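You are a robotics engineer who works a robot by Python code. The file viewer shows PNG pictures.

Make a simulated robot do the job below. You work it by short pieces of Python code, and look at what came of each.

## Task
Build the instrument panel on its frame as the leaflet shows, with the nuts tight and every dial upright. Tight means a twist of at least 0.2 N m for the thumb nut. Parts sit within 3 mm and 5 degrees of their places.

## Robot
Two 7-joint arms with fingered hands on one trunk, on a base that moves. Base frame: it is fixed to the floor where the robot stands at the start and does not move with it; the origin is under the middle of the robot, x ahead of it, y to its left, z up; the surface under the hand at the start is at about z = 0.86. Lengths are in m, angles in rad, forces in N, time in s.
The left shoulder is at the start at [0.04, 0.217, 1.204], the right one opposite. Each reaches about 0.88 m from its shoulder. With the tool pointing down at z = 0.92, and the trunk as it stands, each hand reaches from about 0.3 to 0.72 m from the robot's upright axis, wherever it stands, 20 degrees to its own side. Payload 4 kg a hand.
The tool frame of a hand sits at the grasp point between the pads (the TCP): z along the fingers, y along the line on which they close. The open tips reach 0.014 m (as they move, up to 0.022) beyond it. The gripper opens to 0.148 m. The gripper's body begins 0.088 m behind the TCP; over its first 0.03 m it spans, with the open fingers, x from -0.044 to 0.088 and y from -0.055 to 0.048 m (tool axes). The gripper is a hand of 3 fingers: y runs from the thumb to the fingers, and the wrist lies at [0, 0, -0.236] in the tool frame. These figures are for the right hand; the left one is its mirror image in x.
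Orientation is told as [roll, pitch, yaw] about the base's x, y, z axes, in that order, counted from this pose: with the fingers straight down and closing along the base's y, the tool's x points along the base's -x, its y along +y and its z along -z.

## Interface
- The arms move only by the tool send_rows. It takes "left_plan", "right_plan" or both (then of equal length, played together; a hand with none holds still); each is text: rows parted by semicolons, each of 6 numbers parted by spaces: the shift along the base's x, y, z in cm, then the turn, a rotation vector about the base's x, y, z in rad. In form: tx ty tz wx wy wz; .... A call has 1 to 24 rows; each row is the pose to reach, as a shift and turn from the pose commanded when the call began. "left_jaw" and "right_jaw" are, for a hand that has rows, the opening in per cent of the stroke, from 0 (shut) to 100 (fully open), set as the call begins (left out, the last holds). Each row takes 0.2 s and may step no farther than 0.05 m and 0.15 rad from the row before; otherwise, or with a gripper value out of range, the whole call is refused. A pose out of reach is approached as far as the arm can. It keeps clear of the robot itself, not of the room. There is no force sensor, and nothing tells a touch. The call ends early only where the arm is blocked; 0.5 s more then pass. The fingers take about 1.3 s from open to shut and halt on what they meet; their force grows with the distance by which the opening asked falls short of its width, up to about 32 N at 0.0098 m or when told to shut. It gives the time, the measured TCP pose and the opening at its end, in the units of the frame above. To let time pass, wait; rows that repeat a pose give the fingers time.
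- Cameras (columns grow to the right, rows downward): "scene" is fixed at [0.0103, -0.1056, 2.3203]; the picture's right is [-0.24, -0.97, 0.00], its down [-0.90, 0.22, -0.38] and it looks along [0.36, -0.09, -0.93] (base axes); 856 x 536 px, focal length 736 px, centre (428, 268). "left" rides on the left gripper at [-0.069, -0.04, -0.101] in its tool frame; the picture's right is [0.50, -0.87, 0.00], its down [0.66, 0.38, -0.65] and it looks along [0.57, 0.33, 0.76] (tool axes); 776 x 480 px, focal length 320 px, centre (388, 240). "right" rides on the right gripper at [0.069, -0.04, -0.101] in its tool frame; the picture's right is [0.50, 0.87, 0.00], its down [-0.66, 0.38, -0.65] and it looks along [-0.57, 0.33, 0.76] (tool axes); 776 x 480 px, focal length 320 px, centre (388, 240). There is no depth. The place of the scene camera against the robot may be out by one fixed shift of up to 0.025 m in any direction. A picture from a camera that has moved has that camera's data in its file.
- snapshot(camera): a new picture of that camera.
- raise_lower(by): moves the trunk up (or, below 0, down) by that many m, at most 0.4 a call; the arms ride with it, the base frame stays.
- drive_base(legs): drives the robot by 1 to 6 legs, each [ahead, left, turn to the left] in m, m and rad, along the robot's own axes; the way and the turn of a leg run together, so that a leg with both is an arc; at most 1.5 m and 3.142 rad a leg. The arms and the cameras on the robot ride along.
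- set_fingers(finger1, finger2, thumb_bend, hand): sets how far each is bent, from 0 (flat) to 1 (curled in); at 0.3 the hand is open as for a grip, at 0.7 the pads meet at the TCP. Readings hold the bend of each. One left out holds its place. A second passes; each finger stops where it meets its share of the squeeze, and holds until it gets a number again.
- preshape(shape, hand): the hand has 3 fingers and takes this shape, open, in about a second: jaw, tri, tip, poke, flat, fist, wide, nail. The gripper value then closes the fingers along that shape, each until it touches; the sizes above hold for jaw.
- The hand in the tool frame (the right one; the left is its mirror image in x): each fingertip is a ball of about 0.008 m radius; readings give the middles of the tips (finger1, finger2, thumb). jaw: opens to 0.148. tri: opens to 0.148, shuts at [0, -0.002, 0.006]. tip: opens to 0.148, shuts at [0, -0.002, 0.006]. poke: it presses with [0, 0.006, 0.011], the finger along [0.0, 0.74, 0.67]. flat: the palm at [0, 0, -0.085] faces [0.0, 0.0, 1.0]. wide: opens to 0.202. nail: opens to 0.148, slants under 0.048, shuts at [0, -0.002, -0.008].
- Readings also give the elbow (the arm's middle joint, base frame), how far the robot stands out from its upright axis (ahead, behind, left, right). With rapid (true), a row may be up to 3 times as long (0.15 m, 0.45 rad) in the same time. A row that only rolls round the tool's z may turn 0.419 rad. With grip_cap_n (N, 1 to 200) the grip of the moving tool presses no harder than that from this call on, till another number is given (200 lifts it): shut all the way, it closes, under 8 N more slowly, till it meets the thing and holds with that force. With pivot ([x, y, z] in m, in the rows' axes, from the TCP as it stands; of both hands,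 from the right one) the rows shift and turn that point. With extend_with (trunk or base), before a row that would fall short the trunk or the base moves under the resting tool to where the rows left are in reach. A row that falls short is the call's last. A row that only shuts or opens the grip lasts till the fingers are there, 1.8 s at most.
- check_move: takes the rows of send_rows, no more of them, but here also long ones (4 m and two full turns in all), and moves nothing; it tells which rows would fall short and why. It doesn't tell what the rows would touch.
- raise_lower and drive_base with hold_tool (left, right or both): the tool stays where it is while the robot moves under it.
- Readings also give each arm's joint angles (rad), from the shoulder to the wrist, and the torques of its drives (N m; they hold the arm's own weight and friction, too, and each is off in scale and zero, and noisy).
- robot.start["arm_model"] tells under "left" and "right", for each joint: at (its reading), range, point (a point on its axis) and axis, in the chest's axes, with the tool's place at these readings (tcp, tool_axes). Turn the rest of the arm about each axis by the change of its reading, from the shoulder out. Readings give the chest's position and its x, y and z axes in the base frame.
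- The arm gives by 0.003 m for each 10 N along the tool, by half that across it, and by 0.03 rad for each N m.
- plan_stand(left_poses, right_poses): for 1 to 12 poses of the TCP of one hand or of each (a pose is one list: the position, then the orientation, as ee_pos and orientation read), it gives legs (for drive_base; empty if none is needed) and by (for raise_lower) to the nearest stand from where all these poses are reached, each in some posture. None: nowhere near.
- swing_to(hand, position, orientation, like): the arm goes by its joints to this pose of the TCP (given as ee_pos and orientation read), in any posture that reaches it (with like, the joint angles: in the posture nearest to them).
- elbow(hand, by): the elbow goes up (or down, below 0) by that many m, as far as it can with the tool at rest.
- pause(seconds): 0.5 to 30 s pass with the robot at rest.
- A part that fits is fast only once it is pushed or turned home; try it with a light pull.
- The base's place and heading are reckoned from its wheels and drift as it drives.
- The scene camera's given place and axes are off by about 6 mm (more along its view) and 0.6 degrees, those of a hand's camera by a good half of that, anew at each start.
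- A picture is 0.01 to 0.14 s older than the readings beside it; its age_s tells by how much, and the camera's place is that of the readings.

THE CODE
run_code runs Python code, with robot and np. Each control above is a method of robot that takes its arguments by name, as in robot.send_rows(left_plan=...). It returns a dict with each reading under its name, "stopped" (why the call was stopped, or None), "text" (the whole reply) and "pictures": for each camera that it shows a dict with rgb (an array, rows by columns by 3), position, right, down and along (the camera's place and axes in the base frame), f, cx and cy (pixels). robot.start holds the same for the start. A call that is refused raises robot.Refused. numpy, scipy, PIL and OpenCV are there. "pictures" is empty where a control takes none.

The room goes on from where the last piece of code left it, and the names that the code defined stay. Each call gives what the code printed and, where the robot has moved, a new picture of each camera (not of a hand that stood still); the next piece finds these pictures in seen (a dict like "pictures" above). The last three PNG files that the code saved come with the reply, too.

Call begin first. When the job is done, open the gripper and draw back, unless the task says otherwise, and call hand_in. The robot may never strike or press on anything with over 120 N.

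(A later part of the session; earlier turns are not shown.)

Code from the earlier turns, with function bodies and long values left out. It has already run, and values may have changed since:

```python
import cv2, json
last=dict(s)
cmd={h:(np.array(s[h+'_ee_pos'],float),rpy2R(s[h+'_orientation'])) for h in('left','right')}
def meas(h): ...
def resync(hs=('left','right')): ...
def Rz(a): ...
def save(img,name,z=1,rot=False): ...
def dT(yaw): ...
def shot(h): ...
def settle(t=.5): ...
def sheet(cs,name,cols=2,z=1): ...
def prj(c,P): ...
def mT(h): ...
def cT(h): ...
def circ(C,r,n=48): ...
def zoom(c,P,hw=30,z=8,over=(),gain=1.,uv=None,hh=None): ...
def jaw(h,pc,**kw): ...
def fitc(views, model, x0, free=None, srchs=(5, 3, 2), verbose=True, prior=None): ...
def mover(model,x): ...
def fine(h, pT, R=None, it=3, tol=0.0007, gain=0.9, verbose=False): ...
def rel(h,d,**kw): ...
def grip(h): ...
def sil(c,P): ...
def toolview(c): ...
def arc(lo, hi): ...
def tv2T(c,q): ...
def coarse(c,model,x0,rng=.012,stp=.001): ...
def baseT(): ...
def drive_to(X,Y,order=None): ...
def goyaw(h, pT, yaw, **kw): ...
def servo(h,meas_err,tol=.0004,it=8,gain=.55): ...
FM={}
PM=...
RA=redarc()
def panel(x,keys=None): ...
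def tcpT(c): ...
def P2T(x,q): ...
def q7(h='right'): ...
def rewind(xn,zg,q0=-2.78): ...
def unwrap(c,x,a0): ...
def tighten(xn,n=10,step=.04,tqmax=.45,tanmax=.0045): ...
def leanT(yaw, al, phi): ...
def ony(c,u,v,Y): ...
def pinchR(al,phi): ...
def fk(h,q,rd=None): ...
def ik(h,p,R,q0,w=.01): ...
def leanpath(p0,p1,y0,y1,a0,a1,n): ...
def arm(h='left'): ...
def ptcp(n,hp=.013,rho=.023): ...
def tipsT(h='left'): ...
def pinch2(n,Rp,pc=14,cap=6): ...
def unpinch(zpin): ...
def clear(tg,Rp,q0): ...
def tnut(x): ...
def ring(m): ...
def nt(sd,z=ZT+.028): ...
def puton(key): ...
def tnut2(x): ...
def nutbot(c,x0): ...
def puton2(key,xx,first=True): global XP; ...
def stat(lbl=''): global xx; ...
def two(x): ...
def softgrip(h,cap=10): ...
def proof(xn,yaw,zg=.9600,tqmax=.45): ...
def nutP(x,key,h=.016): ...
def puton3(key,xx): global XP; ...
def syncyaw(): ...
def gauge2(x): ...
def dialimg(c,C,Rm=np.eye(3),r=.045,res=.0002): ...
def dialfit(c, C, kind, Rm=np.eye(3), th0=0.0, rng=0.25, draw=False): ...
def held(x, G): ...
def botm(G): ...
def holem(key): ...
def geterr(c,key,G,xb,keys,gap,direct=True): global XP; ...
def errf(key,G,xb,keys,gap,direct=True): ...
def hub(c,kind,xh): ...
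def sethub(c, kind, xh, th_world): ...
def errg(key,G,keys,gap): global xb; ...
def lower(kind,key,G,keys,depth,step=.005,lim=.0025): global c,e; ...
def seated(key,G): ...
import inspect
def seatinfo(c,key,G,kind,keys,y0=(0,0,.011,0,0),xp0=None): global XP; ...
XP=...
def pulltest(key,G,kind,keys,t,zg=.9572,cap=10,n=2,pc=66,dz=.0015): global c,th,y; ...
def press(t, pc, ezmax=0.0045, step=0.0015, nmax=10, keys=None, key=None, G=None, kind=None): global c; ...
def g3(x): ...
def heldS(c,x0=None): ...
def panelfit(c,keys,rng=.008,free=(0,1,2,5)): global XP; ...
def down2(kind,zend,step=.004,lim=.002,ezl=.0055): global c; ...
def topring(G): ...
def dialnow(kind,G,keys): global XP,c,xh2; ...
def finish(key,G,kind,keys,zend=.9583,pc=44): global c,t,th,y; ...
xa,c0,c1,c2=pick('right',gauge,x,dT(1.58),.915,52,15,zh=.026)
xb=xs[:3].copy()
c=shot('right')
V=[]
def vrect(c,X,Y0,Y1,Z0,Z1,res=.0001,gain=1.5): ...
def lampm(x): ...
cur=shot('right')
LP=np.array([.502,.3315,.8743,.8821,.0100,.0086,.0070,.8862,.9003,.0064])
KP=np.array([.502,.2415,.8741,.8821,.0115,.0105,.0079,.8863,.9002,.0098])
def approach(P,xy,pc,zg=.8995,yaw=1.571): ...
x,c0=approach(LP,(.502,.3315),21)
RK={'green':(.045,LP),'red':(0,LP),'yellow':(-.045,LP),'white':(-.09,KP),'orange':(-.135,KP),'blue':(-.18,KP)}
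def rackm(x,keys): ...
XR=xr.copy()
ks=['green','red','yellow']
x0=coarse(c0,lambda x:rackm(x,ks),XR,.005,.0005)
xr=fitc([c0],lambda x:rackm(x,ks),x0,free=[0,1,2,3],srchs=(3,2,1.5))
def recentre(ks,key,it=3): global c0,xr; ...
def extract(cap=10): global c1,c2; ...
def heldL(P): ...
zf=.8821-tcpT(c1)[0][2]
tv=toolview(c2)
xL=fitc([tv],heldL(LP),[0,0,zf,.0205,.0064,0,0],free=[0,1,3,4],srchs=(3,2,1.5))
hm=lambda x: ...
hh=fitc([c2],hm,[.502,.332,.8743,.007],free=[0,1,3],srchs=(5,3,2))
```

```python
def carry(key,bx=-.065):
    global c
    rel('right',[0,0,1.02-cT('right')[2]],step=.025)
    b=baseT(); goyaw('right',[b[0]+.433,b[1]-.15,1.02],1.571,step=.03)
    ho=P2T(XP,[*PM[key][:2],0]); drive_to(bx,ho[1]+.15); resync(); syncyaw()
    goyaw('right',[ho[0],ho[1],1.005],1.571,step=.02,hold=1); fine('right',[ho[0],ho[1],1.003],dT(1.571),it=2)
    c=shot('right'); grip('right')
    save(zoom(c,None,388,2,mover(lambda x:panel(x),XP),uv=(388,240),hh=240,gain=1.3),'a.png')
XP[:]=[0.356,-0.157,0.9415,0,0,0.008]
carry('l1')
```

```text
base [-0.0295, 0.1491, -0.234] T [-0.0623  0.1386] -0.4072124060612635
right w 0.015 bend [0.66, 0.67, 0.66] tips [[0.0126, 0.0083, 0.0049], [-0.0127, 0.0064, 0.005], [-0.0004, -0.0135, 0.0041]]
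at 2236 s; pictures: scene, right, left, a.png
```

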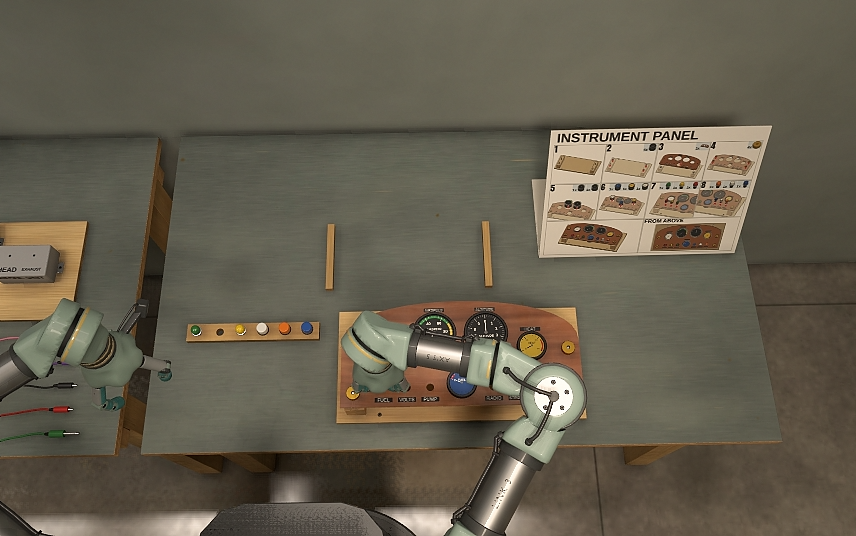

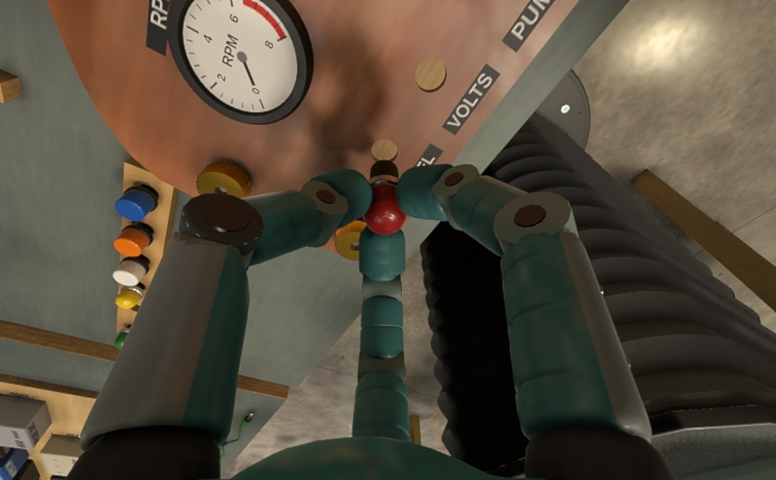

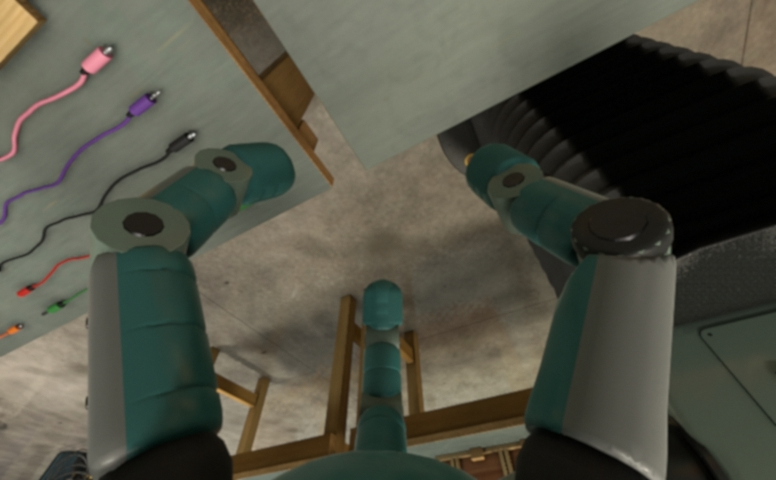

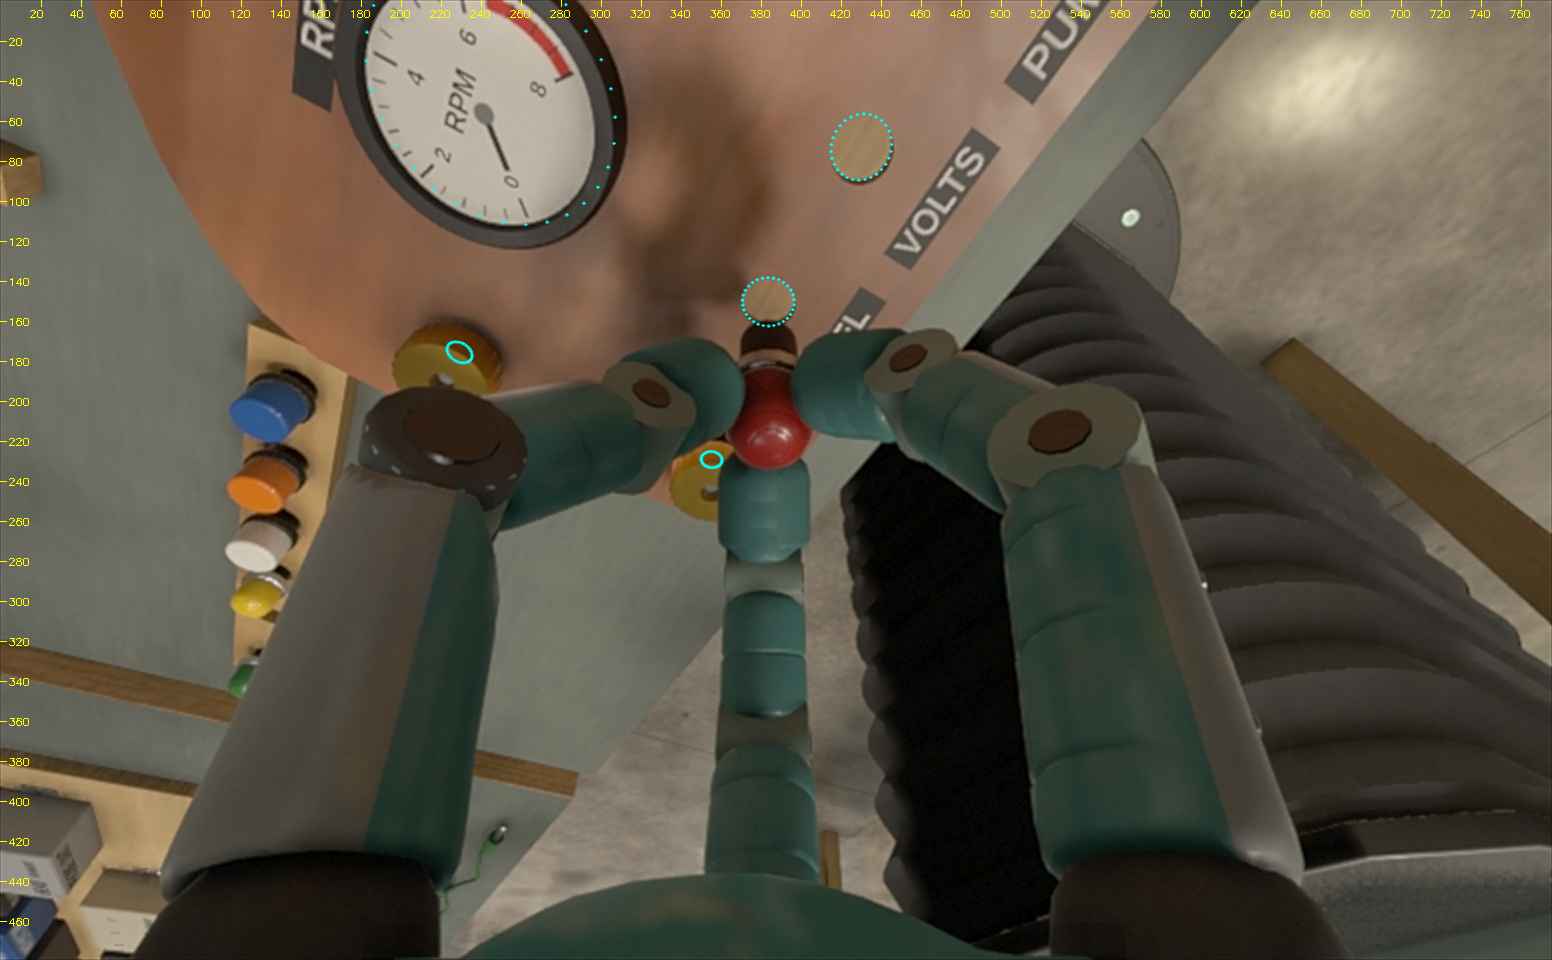

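```python
def holes(x,keys):
    Rm=Rz(x[5]); o=[]
    for k in keys:
        a,b,r=PM[k]; C=np.array(x[:3])+Rm@[a,b,0]
        o+=[(C,r,'rgb',0,arc(.05,1.1)),(C,r,'g',1,arc(-1.1,-.25)),(C-[0,0,.005],r,'g',-1,arc(-1.1,-.5))]
    return o
def mkmask(xL,P):
    m=np.zeros((480,776),np.uint8)
    for pl in ([(372,172),(345,165),(295,180),(180,192),(165,240),(75,450),(75,480),(225,480),(255,275),(340,250),(372,215)],[(396,172),(420,161),(470,160),(575,192),(585,240),(660,450),(660,480),(520,480),(498,260),(440,225),(394,215)],[(355,200),(410,200),(412,480),(350,480)]):
        cv2.fillPoly(m,[np.array(pl,np.int32)],1)
    tv=toolview(c); pts=np.concatenate([prj(tv,circ(mm[0],mm[1])) for mm in heldL(P)(xL)]); m2=np.zeros_like(m); cv2.fillConvexPoly(m2,cv2.convexHull((pts*16).astype(np.int32)),1,8,4)
    return (m|cv2.dilate(m2,np.ones((3,3),np.uint8)))>0
def stemfit(c,P):
    global xL
    xL=fitc([toolview(c)],lambda x:heldL(P)(x)[3:],xL,free=[0,1],srchs=(2,1.5),verbose=False); return np.array(heldL(P)(xL)[3][0])
def errL(key,keys,P,gap,refit=True,free=(0,1,2)):
    def f(c):
        global XP,xb
        if refit: xb=stemfit(c,P)
        c['fm']=FM; XP=fitc([c],lambda x:holes(x,keys),XP,free=list(free),srchs=(3,2,1.5),verbose=False)
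        ho=P2T(XP,[*PM[key][:2],0]); print('   hole',np.round(ho,4),np.round(fitc.info,2),'xb',np.round(xb*1e3,2)); return ho+[0,0,gap]-tv2T(c,xb)
    return f
xL=np.array([-.0003,.0009,-.0176,.0197,.0067,0,0]); xL=fitc([toolview(c)],heldL(LP),xL,free=[0,1,3],srchs=(3,2,1.5)); FM=mkmask(xL,LP); c['fm']=FM
XP=fitc([c],lambda x:holes(x,['l1','l2']),XP,free=[0,1,2,5],srchs=(3,2,1.5))
im=zoom(c,None,70,7,mover(lambda x:holes(x,['l1','l2']),XP),uv=(405,125),hh=75,gain=1.3)
c,e=servo('right',errL('l1',['l1','l2'],LP,.010),tol=.0004,it=5)
sheet([im,zoom(c,None,70,7,mover(lambda x:holes(x,['l1','l2']),XP)+[circ(tv2T(c,xb),xL[4])],uv=(405,125),hh=75,gain=1.3)],'a.png',2,.9)
```

```text
fit [-0.0001  0.0009 -0.0176  0.0199  0.0067  0.      0.    ] n 72 med 0.31 in 0.62
fit [ 0.3541 -0.1567  0.9432  0.      0.     -0.006 ] n 124 med 0.61 in 0.56
   hole [ 0.3657 -0.0087  0.9429] [125.     0.6    0.55] xb [ -0.16   0.9  -37.51]
  err mm [ -0.03   0.8  -12.98] z 1.0034
   hole [ 0.3644 -0.0074  0.9413] [106.     0.55   0.58] xb [ -0.17   0.87 -37.51]
  err mm [-0.29  0.45 -4.05] z 0.9929
   hole [ 0.3658 -0.0091  0.943 ] [104.     0.55   0.61] xb [ -0.16   0.89 -37.51]
  err mm [-0.33  0.89 -0.75] z 0.9913
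   hole [ 0.3646 -0.0092  0.942 ] [103.     0.54   0.57] xb [ -0.16   0.88 -37.51]
  err mm [-0.15  0.39 -0.74] z 0.9903
   hole [ 0.3649 -0.0094  0.9427] [104.     0.48   0.58] xb [ -0.17   0.88 -37.51]
  err mm [ 0.32 -0.02 -0.02] z 0.9902
at 2239 s; pictures: scene, right, a.png
```

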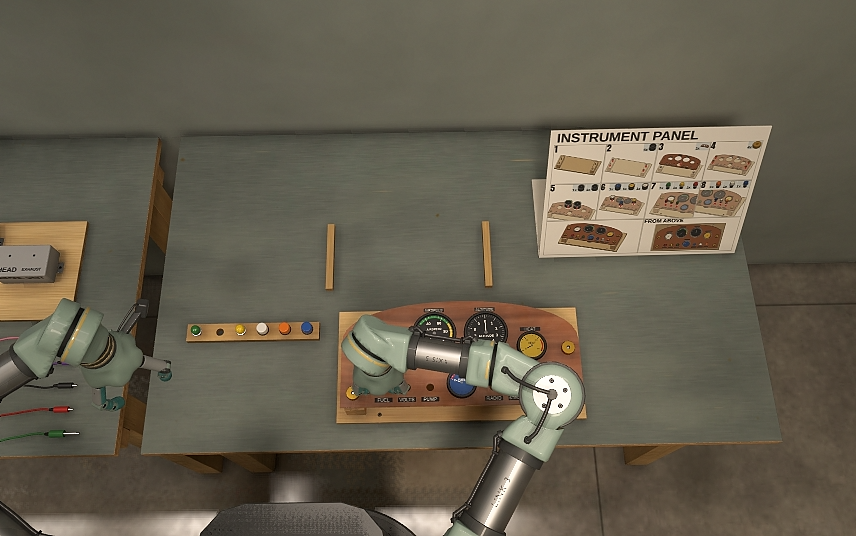

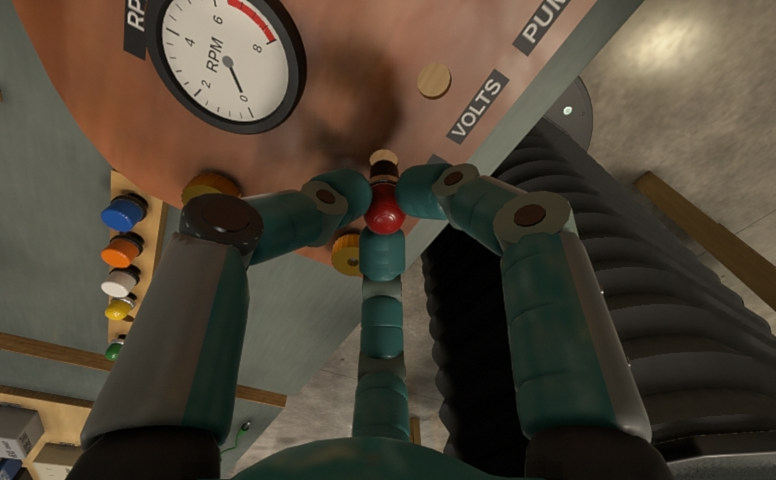

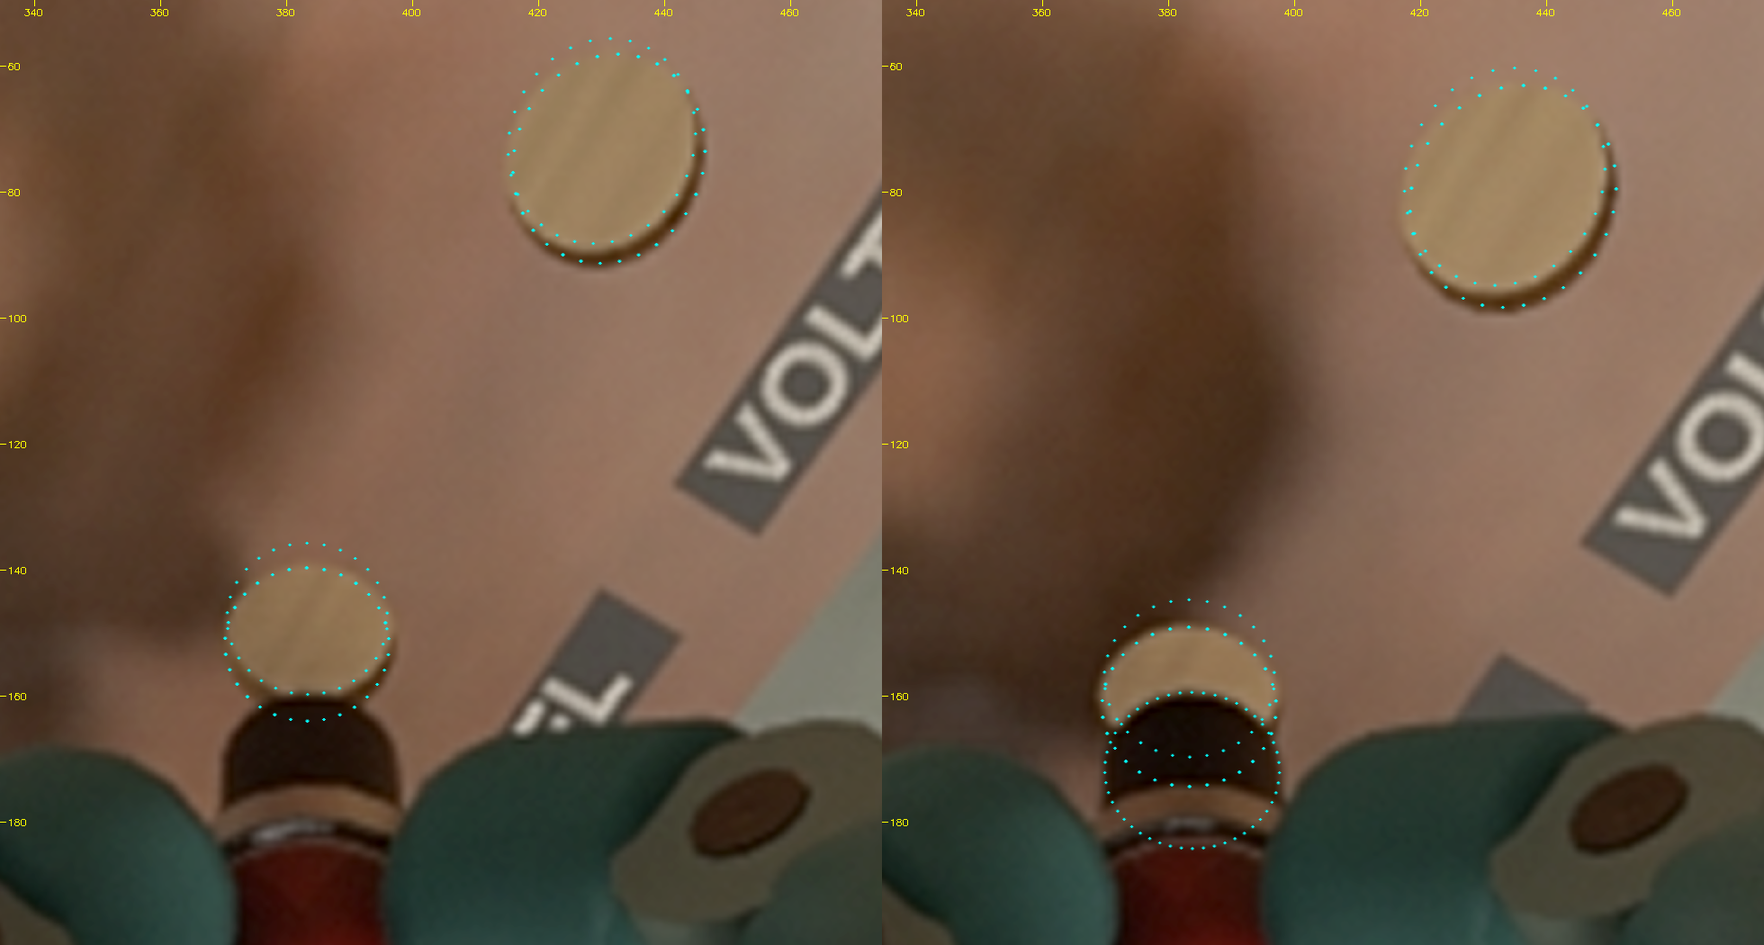

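```python
def holes2(x,keys):
    Rm=Rz(x[5]); o=[]
    for k in keys:
        a,b,r=PM[k]; r=x[6]; C=np.array(x[:3])+Rm@[a,b,0]
        o+=[(C,r,'rgb',0,arc(.05,1.1)),(C,r,'g',1,arc(-1.1,-.25)),(C-[0,0,.005],r,'g',-1,arc(-1.1,-.5))]
    return o
c['fm']=FM
xx=fitc([c],lambda x:holes2(x,['l1','l2']),np.r_[XP,.0073],free=[0,1,2,5,6],srchs=(2,1.5,1.5)); print(P2T(xx[:6],[*PM['l1'][:2],0]),tv2T(c,xb))
save(zoom(c,None,70,7,mover(lambda x:holes2(x,['l1','l2']),xx)+[circ(tv2T(c,xb),xL[4])],uv=(405,125),hh=75,gain=1.3),'a.png'); print({k:v for k,v in PM.items() if k[0] in 'lk'})
```

```text
fit [ 0.3539 -0.1571  0.9424  0.      0.     -0.0005  0.0073] n 104 med 0.18 in 0.98
[ 0.3648 -0.0091  0.9424] [ 0.3646 -0.0094  0.9527]
{'k1': (0.0108, -0.06, 0.0079), 'k2': (0.0108, -0.104, 0.0079), 'k3': (0.0108, -0.148, 0.0079), 'l3': (0.0108, 0.06, 0.007), 'l2': (0.0108, 0.104, 0.007), 'l1': (0.0108, 0.148, 0.007)}
at 2239 s; pictures: a.png
```

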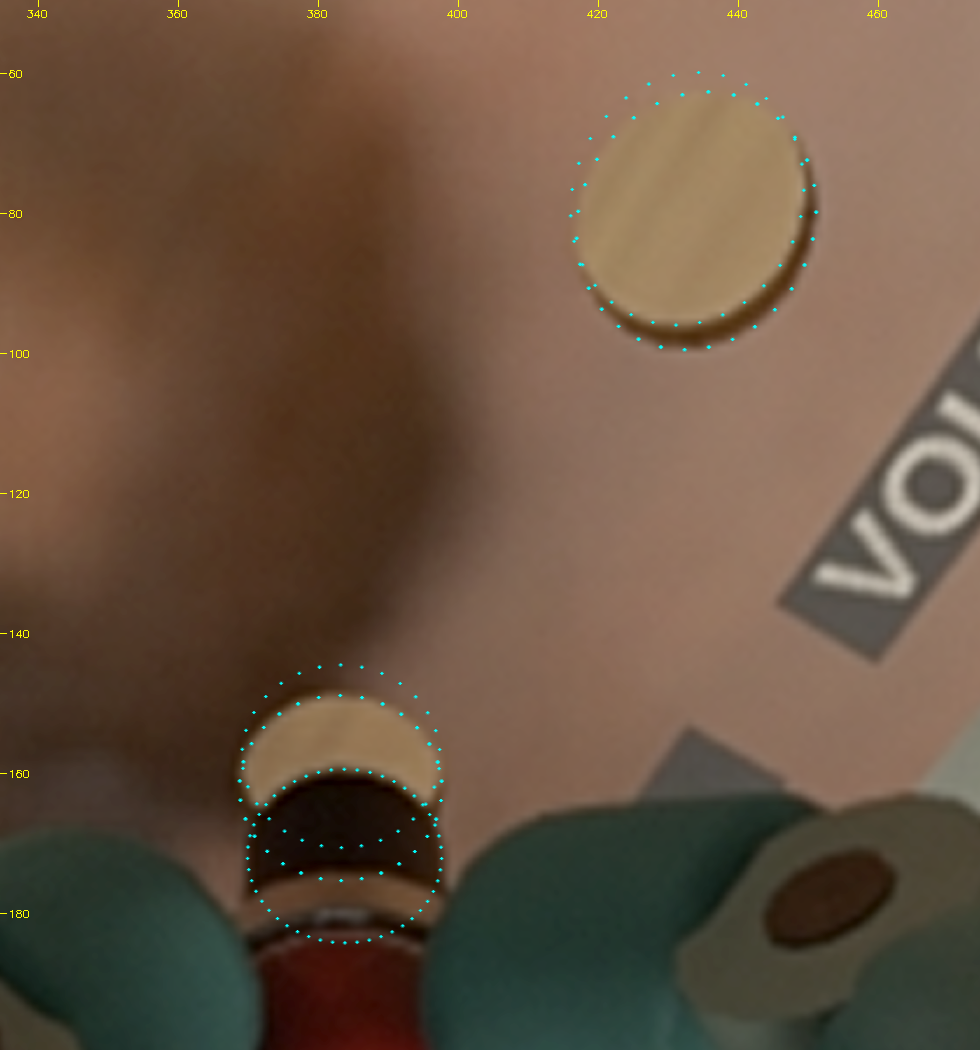

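```python
for k in ('l1','l2','l3'): PM[k]=(*PM[k][:2],.0073)
for k in ('k1','k2','k3'): PM[k]=(*PM[k][:2],.0082)
def domepos(c,P):
    # top arc and flange arc, in the tool view (mm)
    tv=toolview(c); a=fitc([tv],lambda x:heldL(P)(x)[1:2],xL,free=[0,1],srchs=(3,2),verbose=False)[:2]; b=fitc([tv],lambda x:[heldL(P)(x)[i] for i in (0,2)],xL,free=[0,1],srchs=(3,2),verbose=False)[:2]
    R_=np.array([[np.cos(np.radians(210)),np.sin(np.radians(210))],[-np.sin(np.radians(210)),np.cos(np.radians(210))]])
    return np.r_[R_@a,(R_@b)[:1]]*1e3  # toward camera, sideways, flange toward camera
def feed(key,keys,P,depth,step=.0015,lim=.9,ezl=.003,corr=.5):
    global c,e
    c=shot('right'); d0=domepos(c,P); f=errL(key,keys,P,0,refit=False); e=f(c); n=0; ims=[zoom(c,None,32,5,uv=(383,192),hh=52,gain=1.6)]; ez0=(meas('right')[0]-cmd['right'][0])[2]; ok=True
    while e[2]<depth-.0005 and n<11:
        n+=1; rel('right',np.r_[np.clip(e[:2]*corr,-.0005,.0005),-min(step,depth-e[2])],step=.0025,hold=1); c=shot('right'); e=f(c); d=domepos(c,P)-d0; ez=(meas('right')[0]-cmd['right'][0])[2]
        print('z %.4f'%mT('right')[0][2],'e',np.round(e*1e3,1),'dome',np.round(d,2),'ez %.1f'%(ez*1e3),'w',last['right_width'],'tq',np.round(last['right_joint torques'][:3],1))
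        ims.append(zoom(c,None,32,5,uv=(383,192),hh=52,gain=1.6))
        if np.abs(d).max()>lim or ez-ez0>ezl: ok=False; break
    sheet(ims[-10:],'a.png',5); return ok
c,e=servo('right',errL('l1',['l1','l2'],LP,.004,free=(0,1,2,5)),tol=.0003,it=6)
print(feed('l1',['l1','l2'],LP,.003))
```

```text
hole [ 0.3649 -0.0092  0.9426] [105.     0.18   0.98] xb [ -0.17   0.88 -37.51]
  err mm [ 0.27  0.23 -6.05] z 0.9902
   hole [ 0.366  -0.0089  0.9409] [104.     0.21   0.98] xb [ -0.14   0.88 -37.51]
  err mm [-0.57 -0.44 -1.15] z 0.9836
   hole [ 0.3661 -0.0089  0.9409] [104.     0.19   0.98] xb [ -0.14   0.88 -37.51]
  err mm [-0.39 -0.33 -0.99] z 0.9834
   hole [ 0.3649 -0.0087  0.9407] [101.     0.17   0.93] xb [ -0.17   0.94 -37.51]
  err mm [ 0.32  0.72 -1.42] z 0.9836
   hole [ 0.3648 -0.0086  0.9406] [104.     0.18   0.99] xb [ -0.14   0.92 -37.51]
  err mm [-0.14  0.18 -1.24] z 0.9833
   hole [ 0.3648 -0.0086  0.9405] [104.     0.17   0.99] xb [ -0.14   0.92 -37.51]
   hole [ 0.3639 -0.0079  0.9406] [102.     0.17   0.96] xb [ -0.14   0.92 -37.51]
numpy/_core/fromnumeric.py:3860: RuntimeWarning: Mean of empty slice.
  return _methods._mean(a, axis=axis, dtype=dtype,
numpy/_core/_methods.py:144: RuntimeWarning: invalid value encountered in scalar divide
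  ret = ret.dtype.type(ret / rcount)
code22:52: RuntimeWarning: Mean of empty slice.
  fitc.info=(len(sol.fun),float(np.median(np.abs(sol.fun))),float((np.abs(sol.fun)<.7).mean()))
z 0.9815 e [ 0.5  0.2 -3.4] dome [ 0.93  0.3  -0.24] ez -1.5 w 0.0146 tq [13.3 -0.9  7.2]
False
at 2242 s; pictures: scene, right, a.png
```

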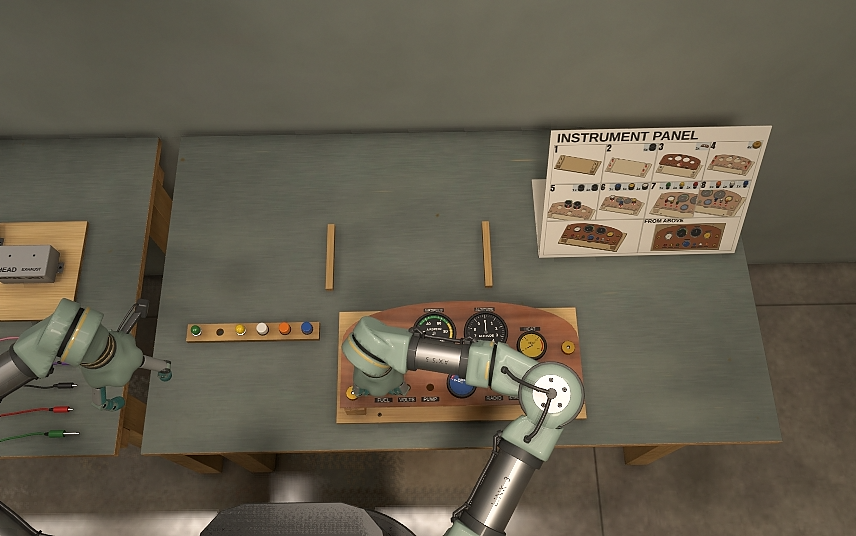

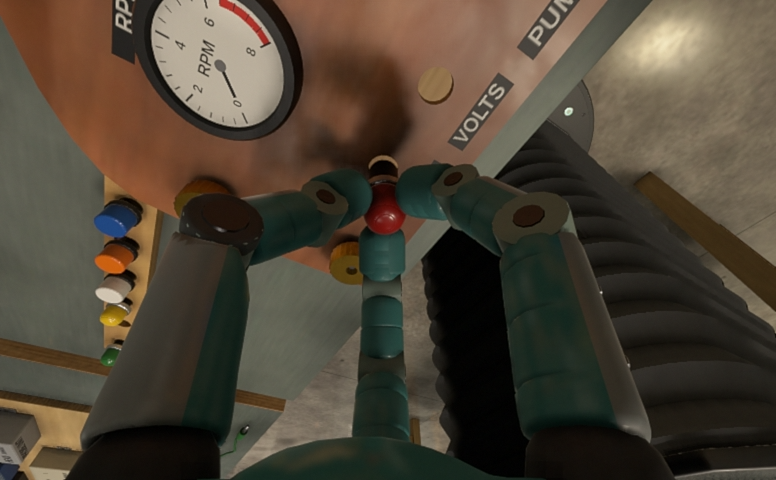

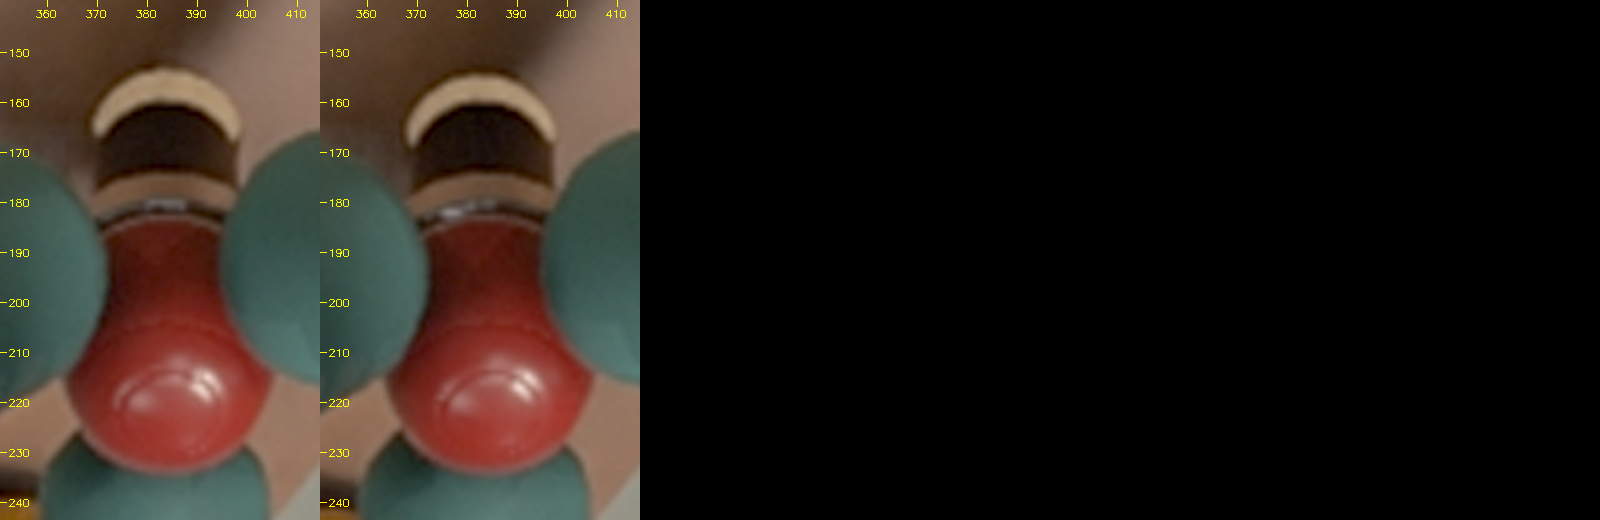

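```python
def domepos(c,P,reset=False):
    tv=toolview(c); ms=[lambda x:heldL(P)(x)[1:2],lambda x:[heldL(P)(x)[i] for i in (0,)]]
    if reset: domepos.s=[fitc([tv],m,coarse(tv,m,xL,.002,.00025),free=[0,1],srchs=(3,2,2),verbose=False) for m in ms]
    a,b=[fitc([tv],m,s,free=[0,1],srchs=(2.5,2),verbose=False)[:2] for m,s in zip(ms,domepos.s)]
    R_=np.array([[np.cos(np.radians(210)),np.sin(np.radians(210))],[-np.sin(np.radians(210)),np.cos(np.radians(210))]])
    return np.r_[R_@a,(R_@b)[:1]]*1e3
src=inspect.getsource(feed).replace('d0=domepos(c,P);','d0=domepos(c,P,True);'); exec(src)
print(feed('l1',['l1','l2'],LP,.003))
```

```text
hole [ 0.3638 -0.0079  0.9405] [102.     0.18   0.96] xb [ -0.14   0.92 -37.51]
   hole [ 0.366  -0.0086  0.9418] [101.     0.17   1.  ] xb [ -0.14   0.92 -37.51]
z 0.9820 e [ 0.3 -0.1 -2.6] dome [-0.  0.  0.] ez 0.5 w 0.0146 tq [12.6 -1.6  6.7]
   hole [ 0.3665 -0.0085  0.9411] [87.    0.21  0.95] xb [ -0.14   0.92 -37.51]
z 0.9801 e [ 0.1  0.4 -1.5] dome [-0.  0.  0.] ez 0.1 w 0.0146 tq [12.6 -0.8  6.8]
   hole [ 0.3659 -0.0074  0.9414] [77.    0.32  0.97] xb [ -0.14   0.92 -37.51]
z 0.9781 e [ 0.  -0.1  0.8] dome [-0.  0.  0.] ez -0.4 w 0.0146 tq [12.8 -1.5  6.8]
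   hole [ 0.365  -0.0083  0.9422] [80.    0.27  0.98] xb [ -0.14   0.92 -37.51]
z 0.9775 e [0.8 0.3 2.2] dome [-0.  0.  0.] ez 0.5 w 0.0141 tq [12.2 -1.5  6.4]
   hole [ 0.365  -0.0083  0.9421] [77.    0.26  0.99] xb [ -0.14   0.92 -37.51]
z 0.9775 e [0.5 0.  2.1] dome [-0.  0.  0.] ez 1.3 w 0.0139 tq [12.3 -0.6  6. ]
   hole [ 0.3648 -0.0084  0.9422] [77.    0.28  0.99] xb [ -0.14   0.92 -37.51]
z 0.9772 e [0.5 0.1 2.5] dome [-0.  0.  0.] ez 1.8 w 0.0139 tq [11.6 -0.6  5.6]
False
at 2246 s; pictures: scene, right, a.png
```

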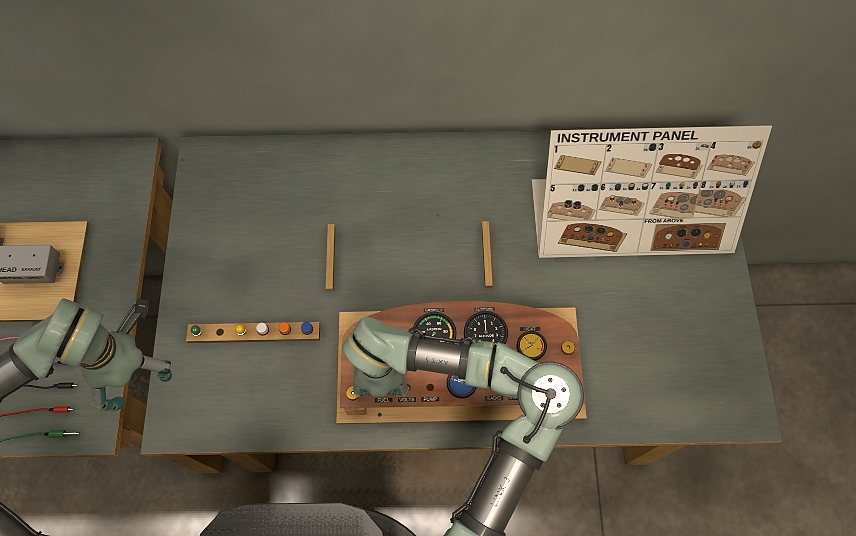

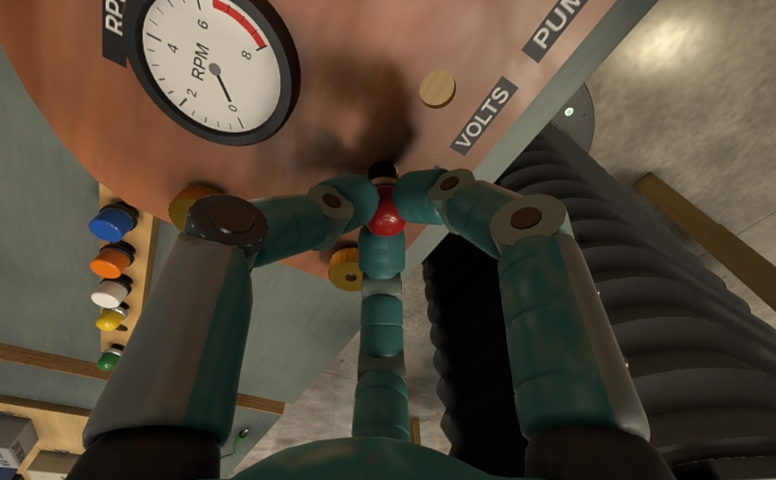

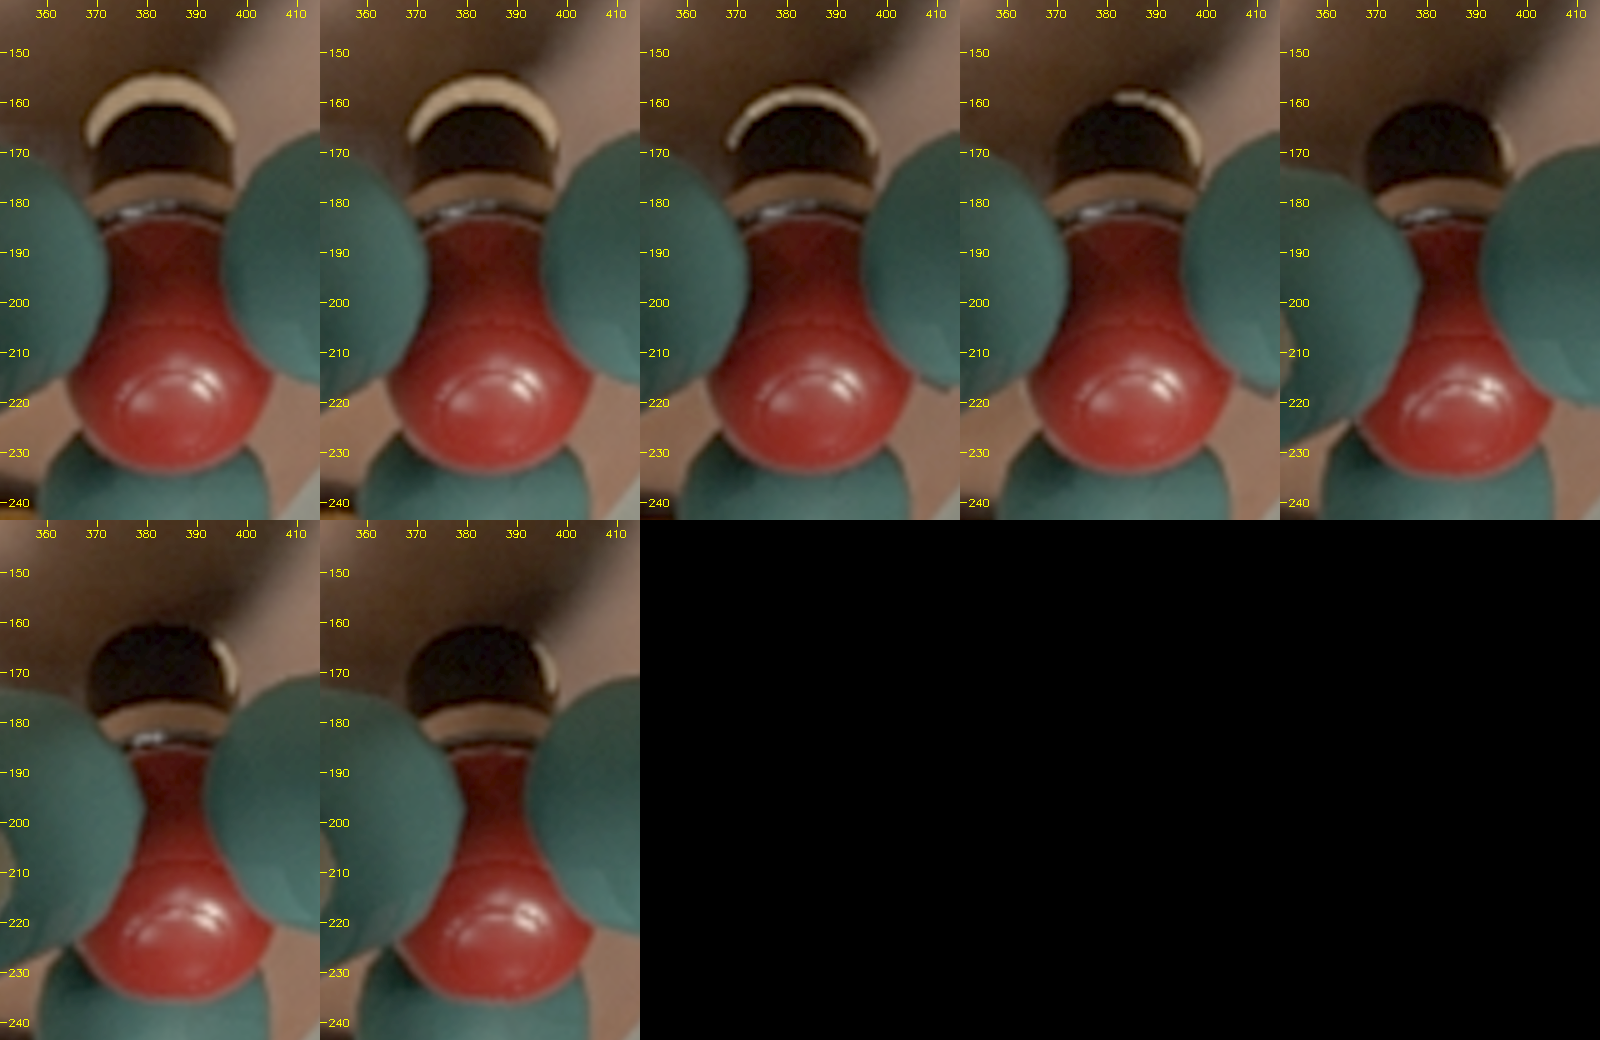

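```python
cA=c
rel('right',[0,0,-0.0+.004],step=.002,hold=2); cB=shot('right'); grip('right')
f=errL('l1',['l1','l2'],LP,0,refit=True,free=(0,1,2,5)); e=f(cB); print(e*1e3,mT('right')[0]); XB=XP.copy()
XA=fitc([cA],lambda x:holes(x,['l2']),XP,free=[0,1],srchs=(3,2,1.5))
sheet([zoom(cA,None,24,16,[circ(P2T(XA,[*PM['l1'][:2],0]),.0073,24)],uv=(383,172),gain=2.2),zoom(cB,None,24,16,[circ(P2T(XB,[*PM['l1'][:2],0]),.0073,24)],uv=(383,172),gain=2.2)],'a.png')
```

```text
right w 0.0122 bend [0.68, 0.68, 0.67] tips [[0.0109, 0.0065, 0.0049], [-0.0117, 0.0058, 0.0054], [0.0, -0.0097, 0.0042]]
   hole [ 0.3657 -0.0084  0.9408] [91.    0.26  0.96] xb [  0.29  -0.41 -37.51]
[-1.6201 -0.7945 -0.0855] [ 0.367  -0.0077  0.9784]
fit [ 0.3529 -0.1561  0.9408  0.      0.     -0.0066] n 77 med 0.23 in 0.90
at 2247 s; pictures: scene, a.png
```

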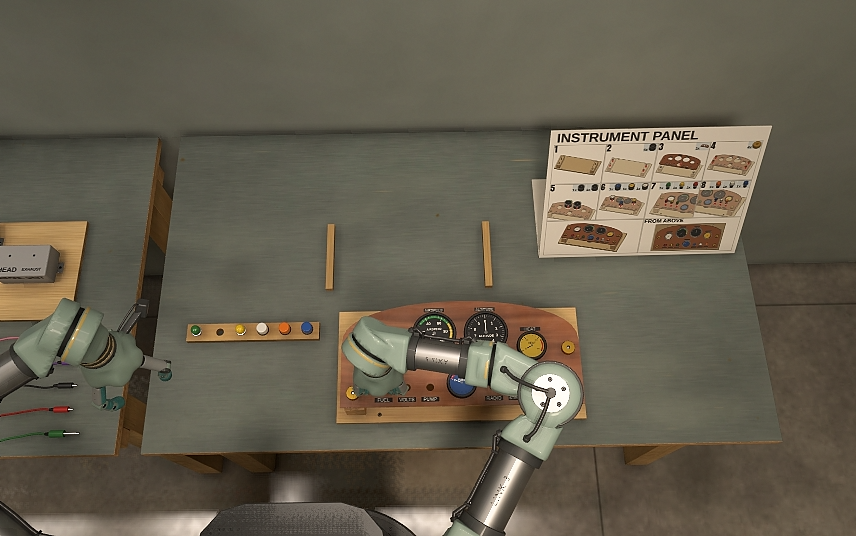

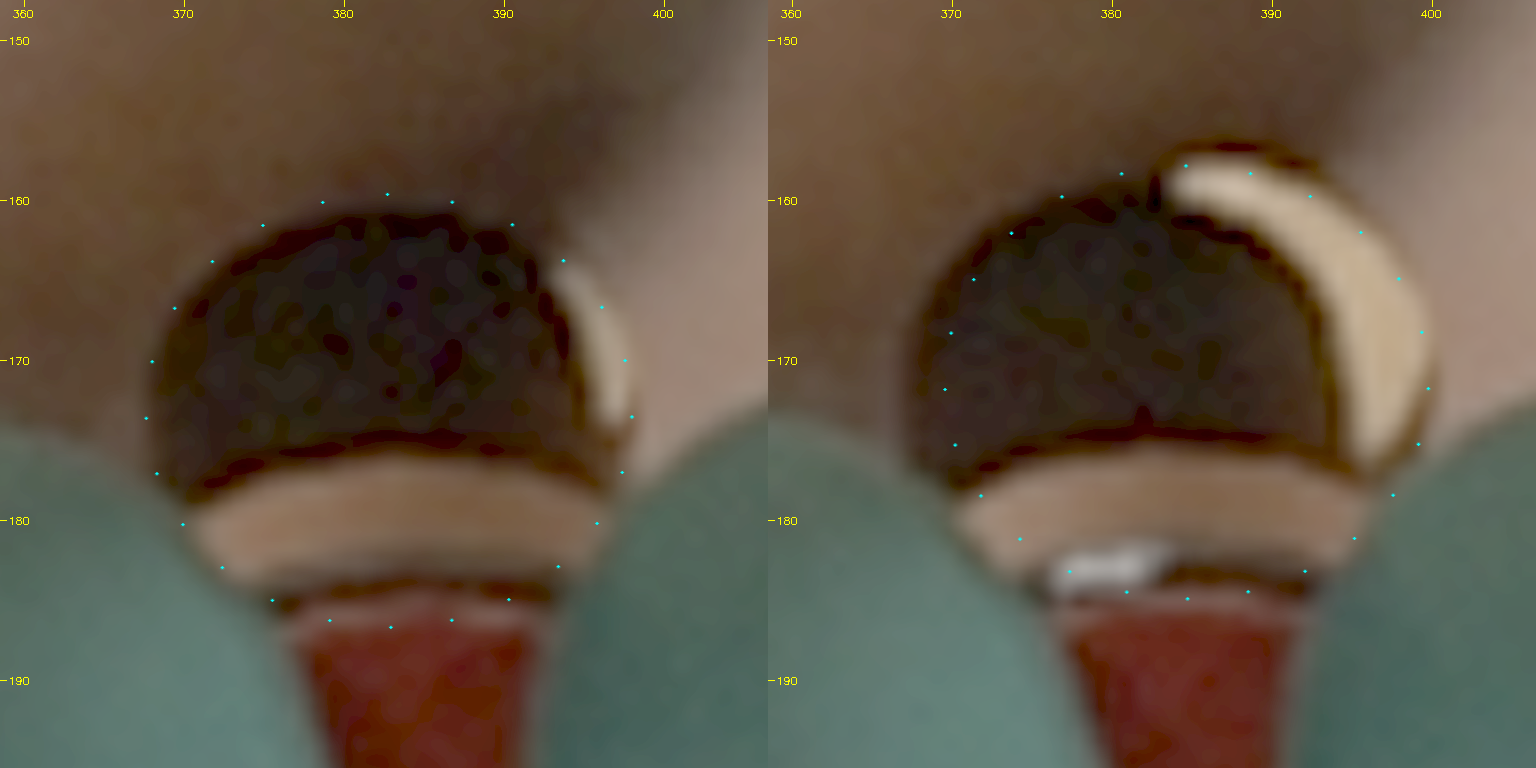

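```python
def nomask(c): d=toolview(c); d.pop('fm',None); return d
def stemfit(c,P):
    global xL
    xL=fitc([nomask(c)],lambda x:heldL(P)(x)[3:],xL,free=[0,1],srchs=(2,1.5),verbose=False); return np.array(heldL(P)(xL)[3][0])
exec(inspect.getsource(domepos).replace('tv=toolview(c)','tv=nomask(c)')) if False else None
def domepos(c,P,reset=False):
    tv=nomask(c); ms=[lambda x:heldL(P)(x)[1:2],lambda x:[heldL(P)(x)[i] for i in (0,)]]
    if reset: domepos.s=[fitc([tv],m,coarse(tv,m,xL,.003,.00025),free=[0,1],srchs=(3,2,2),verbose=False) for m in ms]
    a,b=[fitc([tv],m,s,free=[0,1],srchs=(2.5,2),verbose=False)[:2] for m,s in zip(ms,domepos.s)]
    R_=np.array([[np.cos(np.radians(210)),np.sin(np.radians(210))],[-np.sin(np.radians(210)),np.cos(np.radians(210))]])
    return np.r_[R_@a,(R_@b)[:1]]*1e3
rel('right',[0,0,.002],hold=1); c=shot('right')
xL[2]=-.0170; xL[3]=.0187; xL[4]=.0065; xL=fitc([nomask(c)],lambda x:heldL(LP)(x)[3:],xL,free=[0,1],srchs=(4,3,2,1.5)); FM=mkmask(xL,LP)
c,e=servo('right',errL('l1',['l1','l2'],LP,.002,free=(0,1,2,5)),tol=.0003,it=7)
save(zoom(c,None,30,14,[circ(P2T(XP,[*PM['l1'][:2],0]),.0073,24),circ(tv2T(c,xb),.0065,24)],uv=(383,175),gain=2.0),'a.png')
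```

```text
fit [-0.0006 -0.0011 -0.017   0.0187  0.0065  0.      0.    ] n 32 med 0.15 in 0.94
   hole [ 0.3645 -0.0079  0.9411] [96.    0.22  0.98] xb [ -0.65  -1.15 -35.7 ]
  err mm [-2.77 -0.05 -1.87] z 0.9807
   hole [ 0.3654 -0.0084  0.9409] [95.    0.22  0.97] xb [ -0.63  -1.12 -35.7 ]
  err mm [-1.02 -0.25  0.34] z 0.9783
   hole [ 0.3654 -0.0084  0.9409] [95.    0.18  0.96] xb [ -0.63  -1.15 -35.7 ]
  err mm [-1.07 -0.04  0.39] z 0.9782
   hole [ 0.3651 -0.0085  0.941 ] [103.     0.2    0.96] xb [ -0.63  -1.12 -35.7 ]
  err mm [-0.38 -0.41 -0.27] z 0.9790
   hole [ 0.3647 -0.0091  0.9411] [102.     0.17   0.97] xb [ -0.63  -1.18 -35.7 ]
  err mm [ 0.41 -0.09 -0.39] z 0.9792
   hole [ 0.3647 -0.009   0.9412] [101.     0.2    0.98] xb [ -0.64  -1.18 -35.7 ]
  err mm [ 0.54 -0.01 -0.18] z 0.9791
   hole [ 0.3647 -0.0091  0.9412] [101.     0.19   0.96] xb [ -0.64  -1.18 -35.7 ]
  err mm [ 0.53  0.03 -0.19] z 0.9791
   hole [ 0.3647 -0.0091  0.9412] [101.     0.18   0.96] xb [ -0.64  -1.18 -35.7 ]
  end err mm [ 0.53  0.02 -0.21]
at 2251 s; pictures: scene, a.png
```

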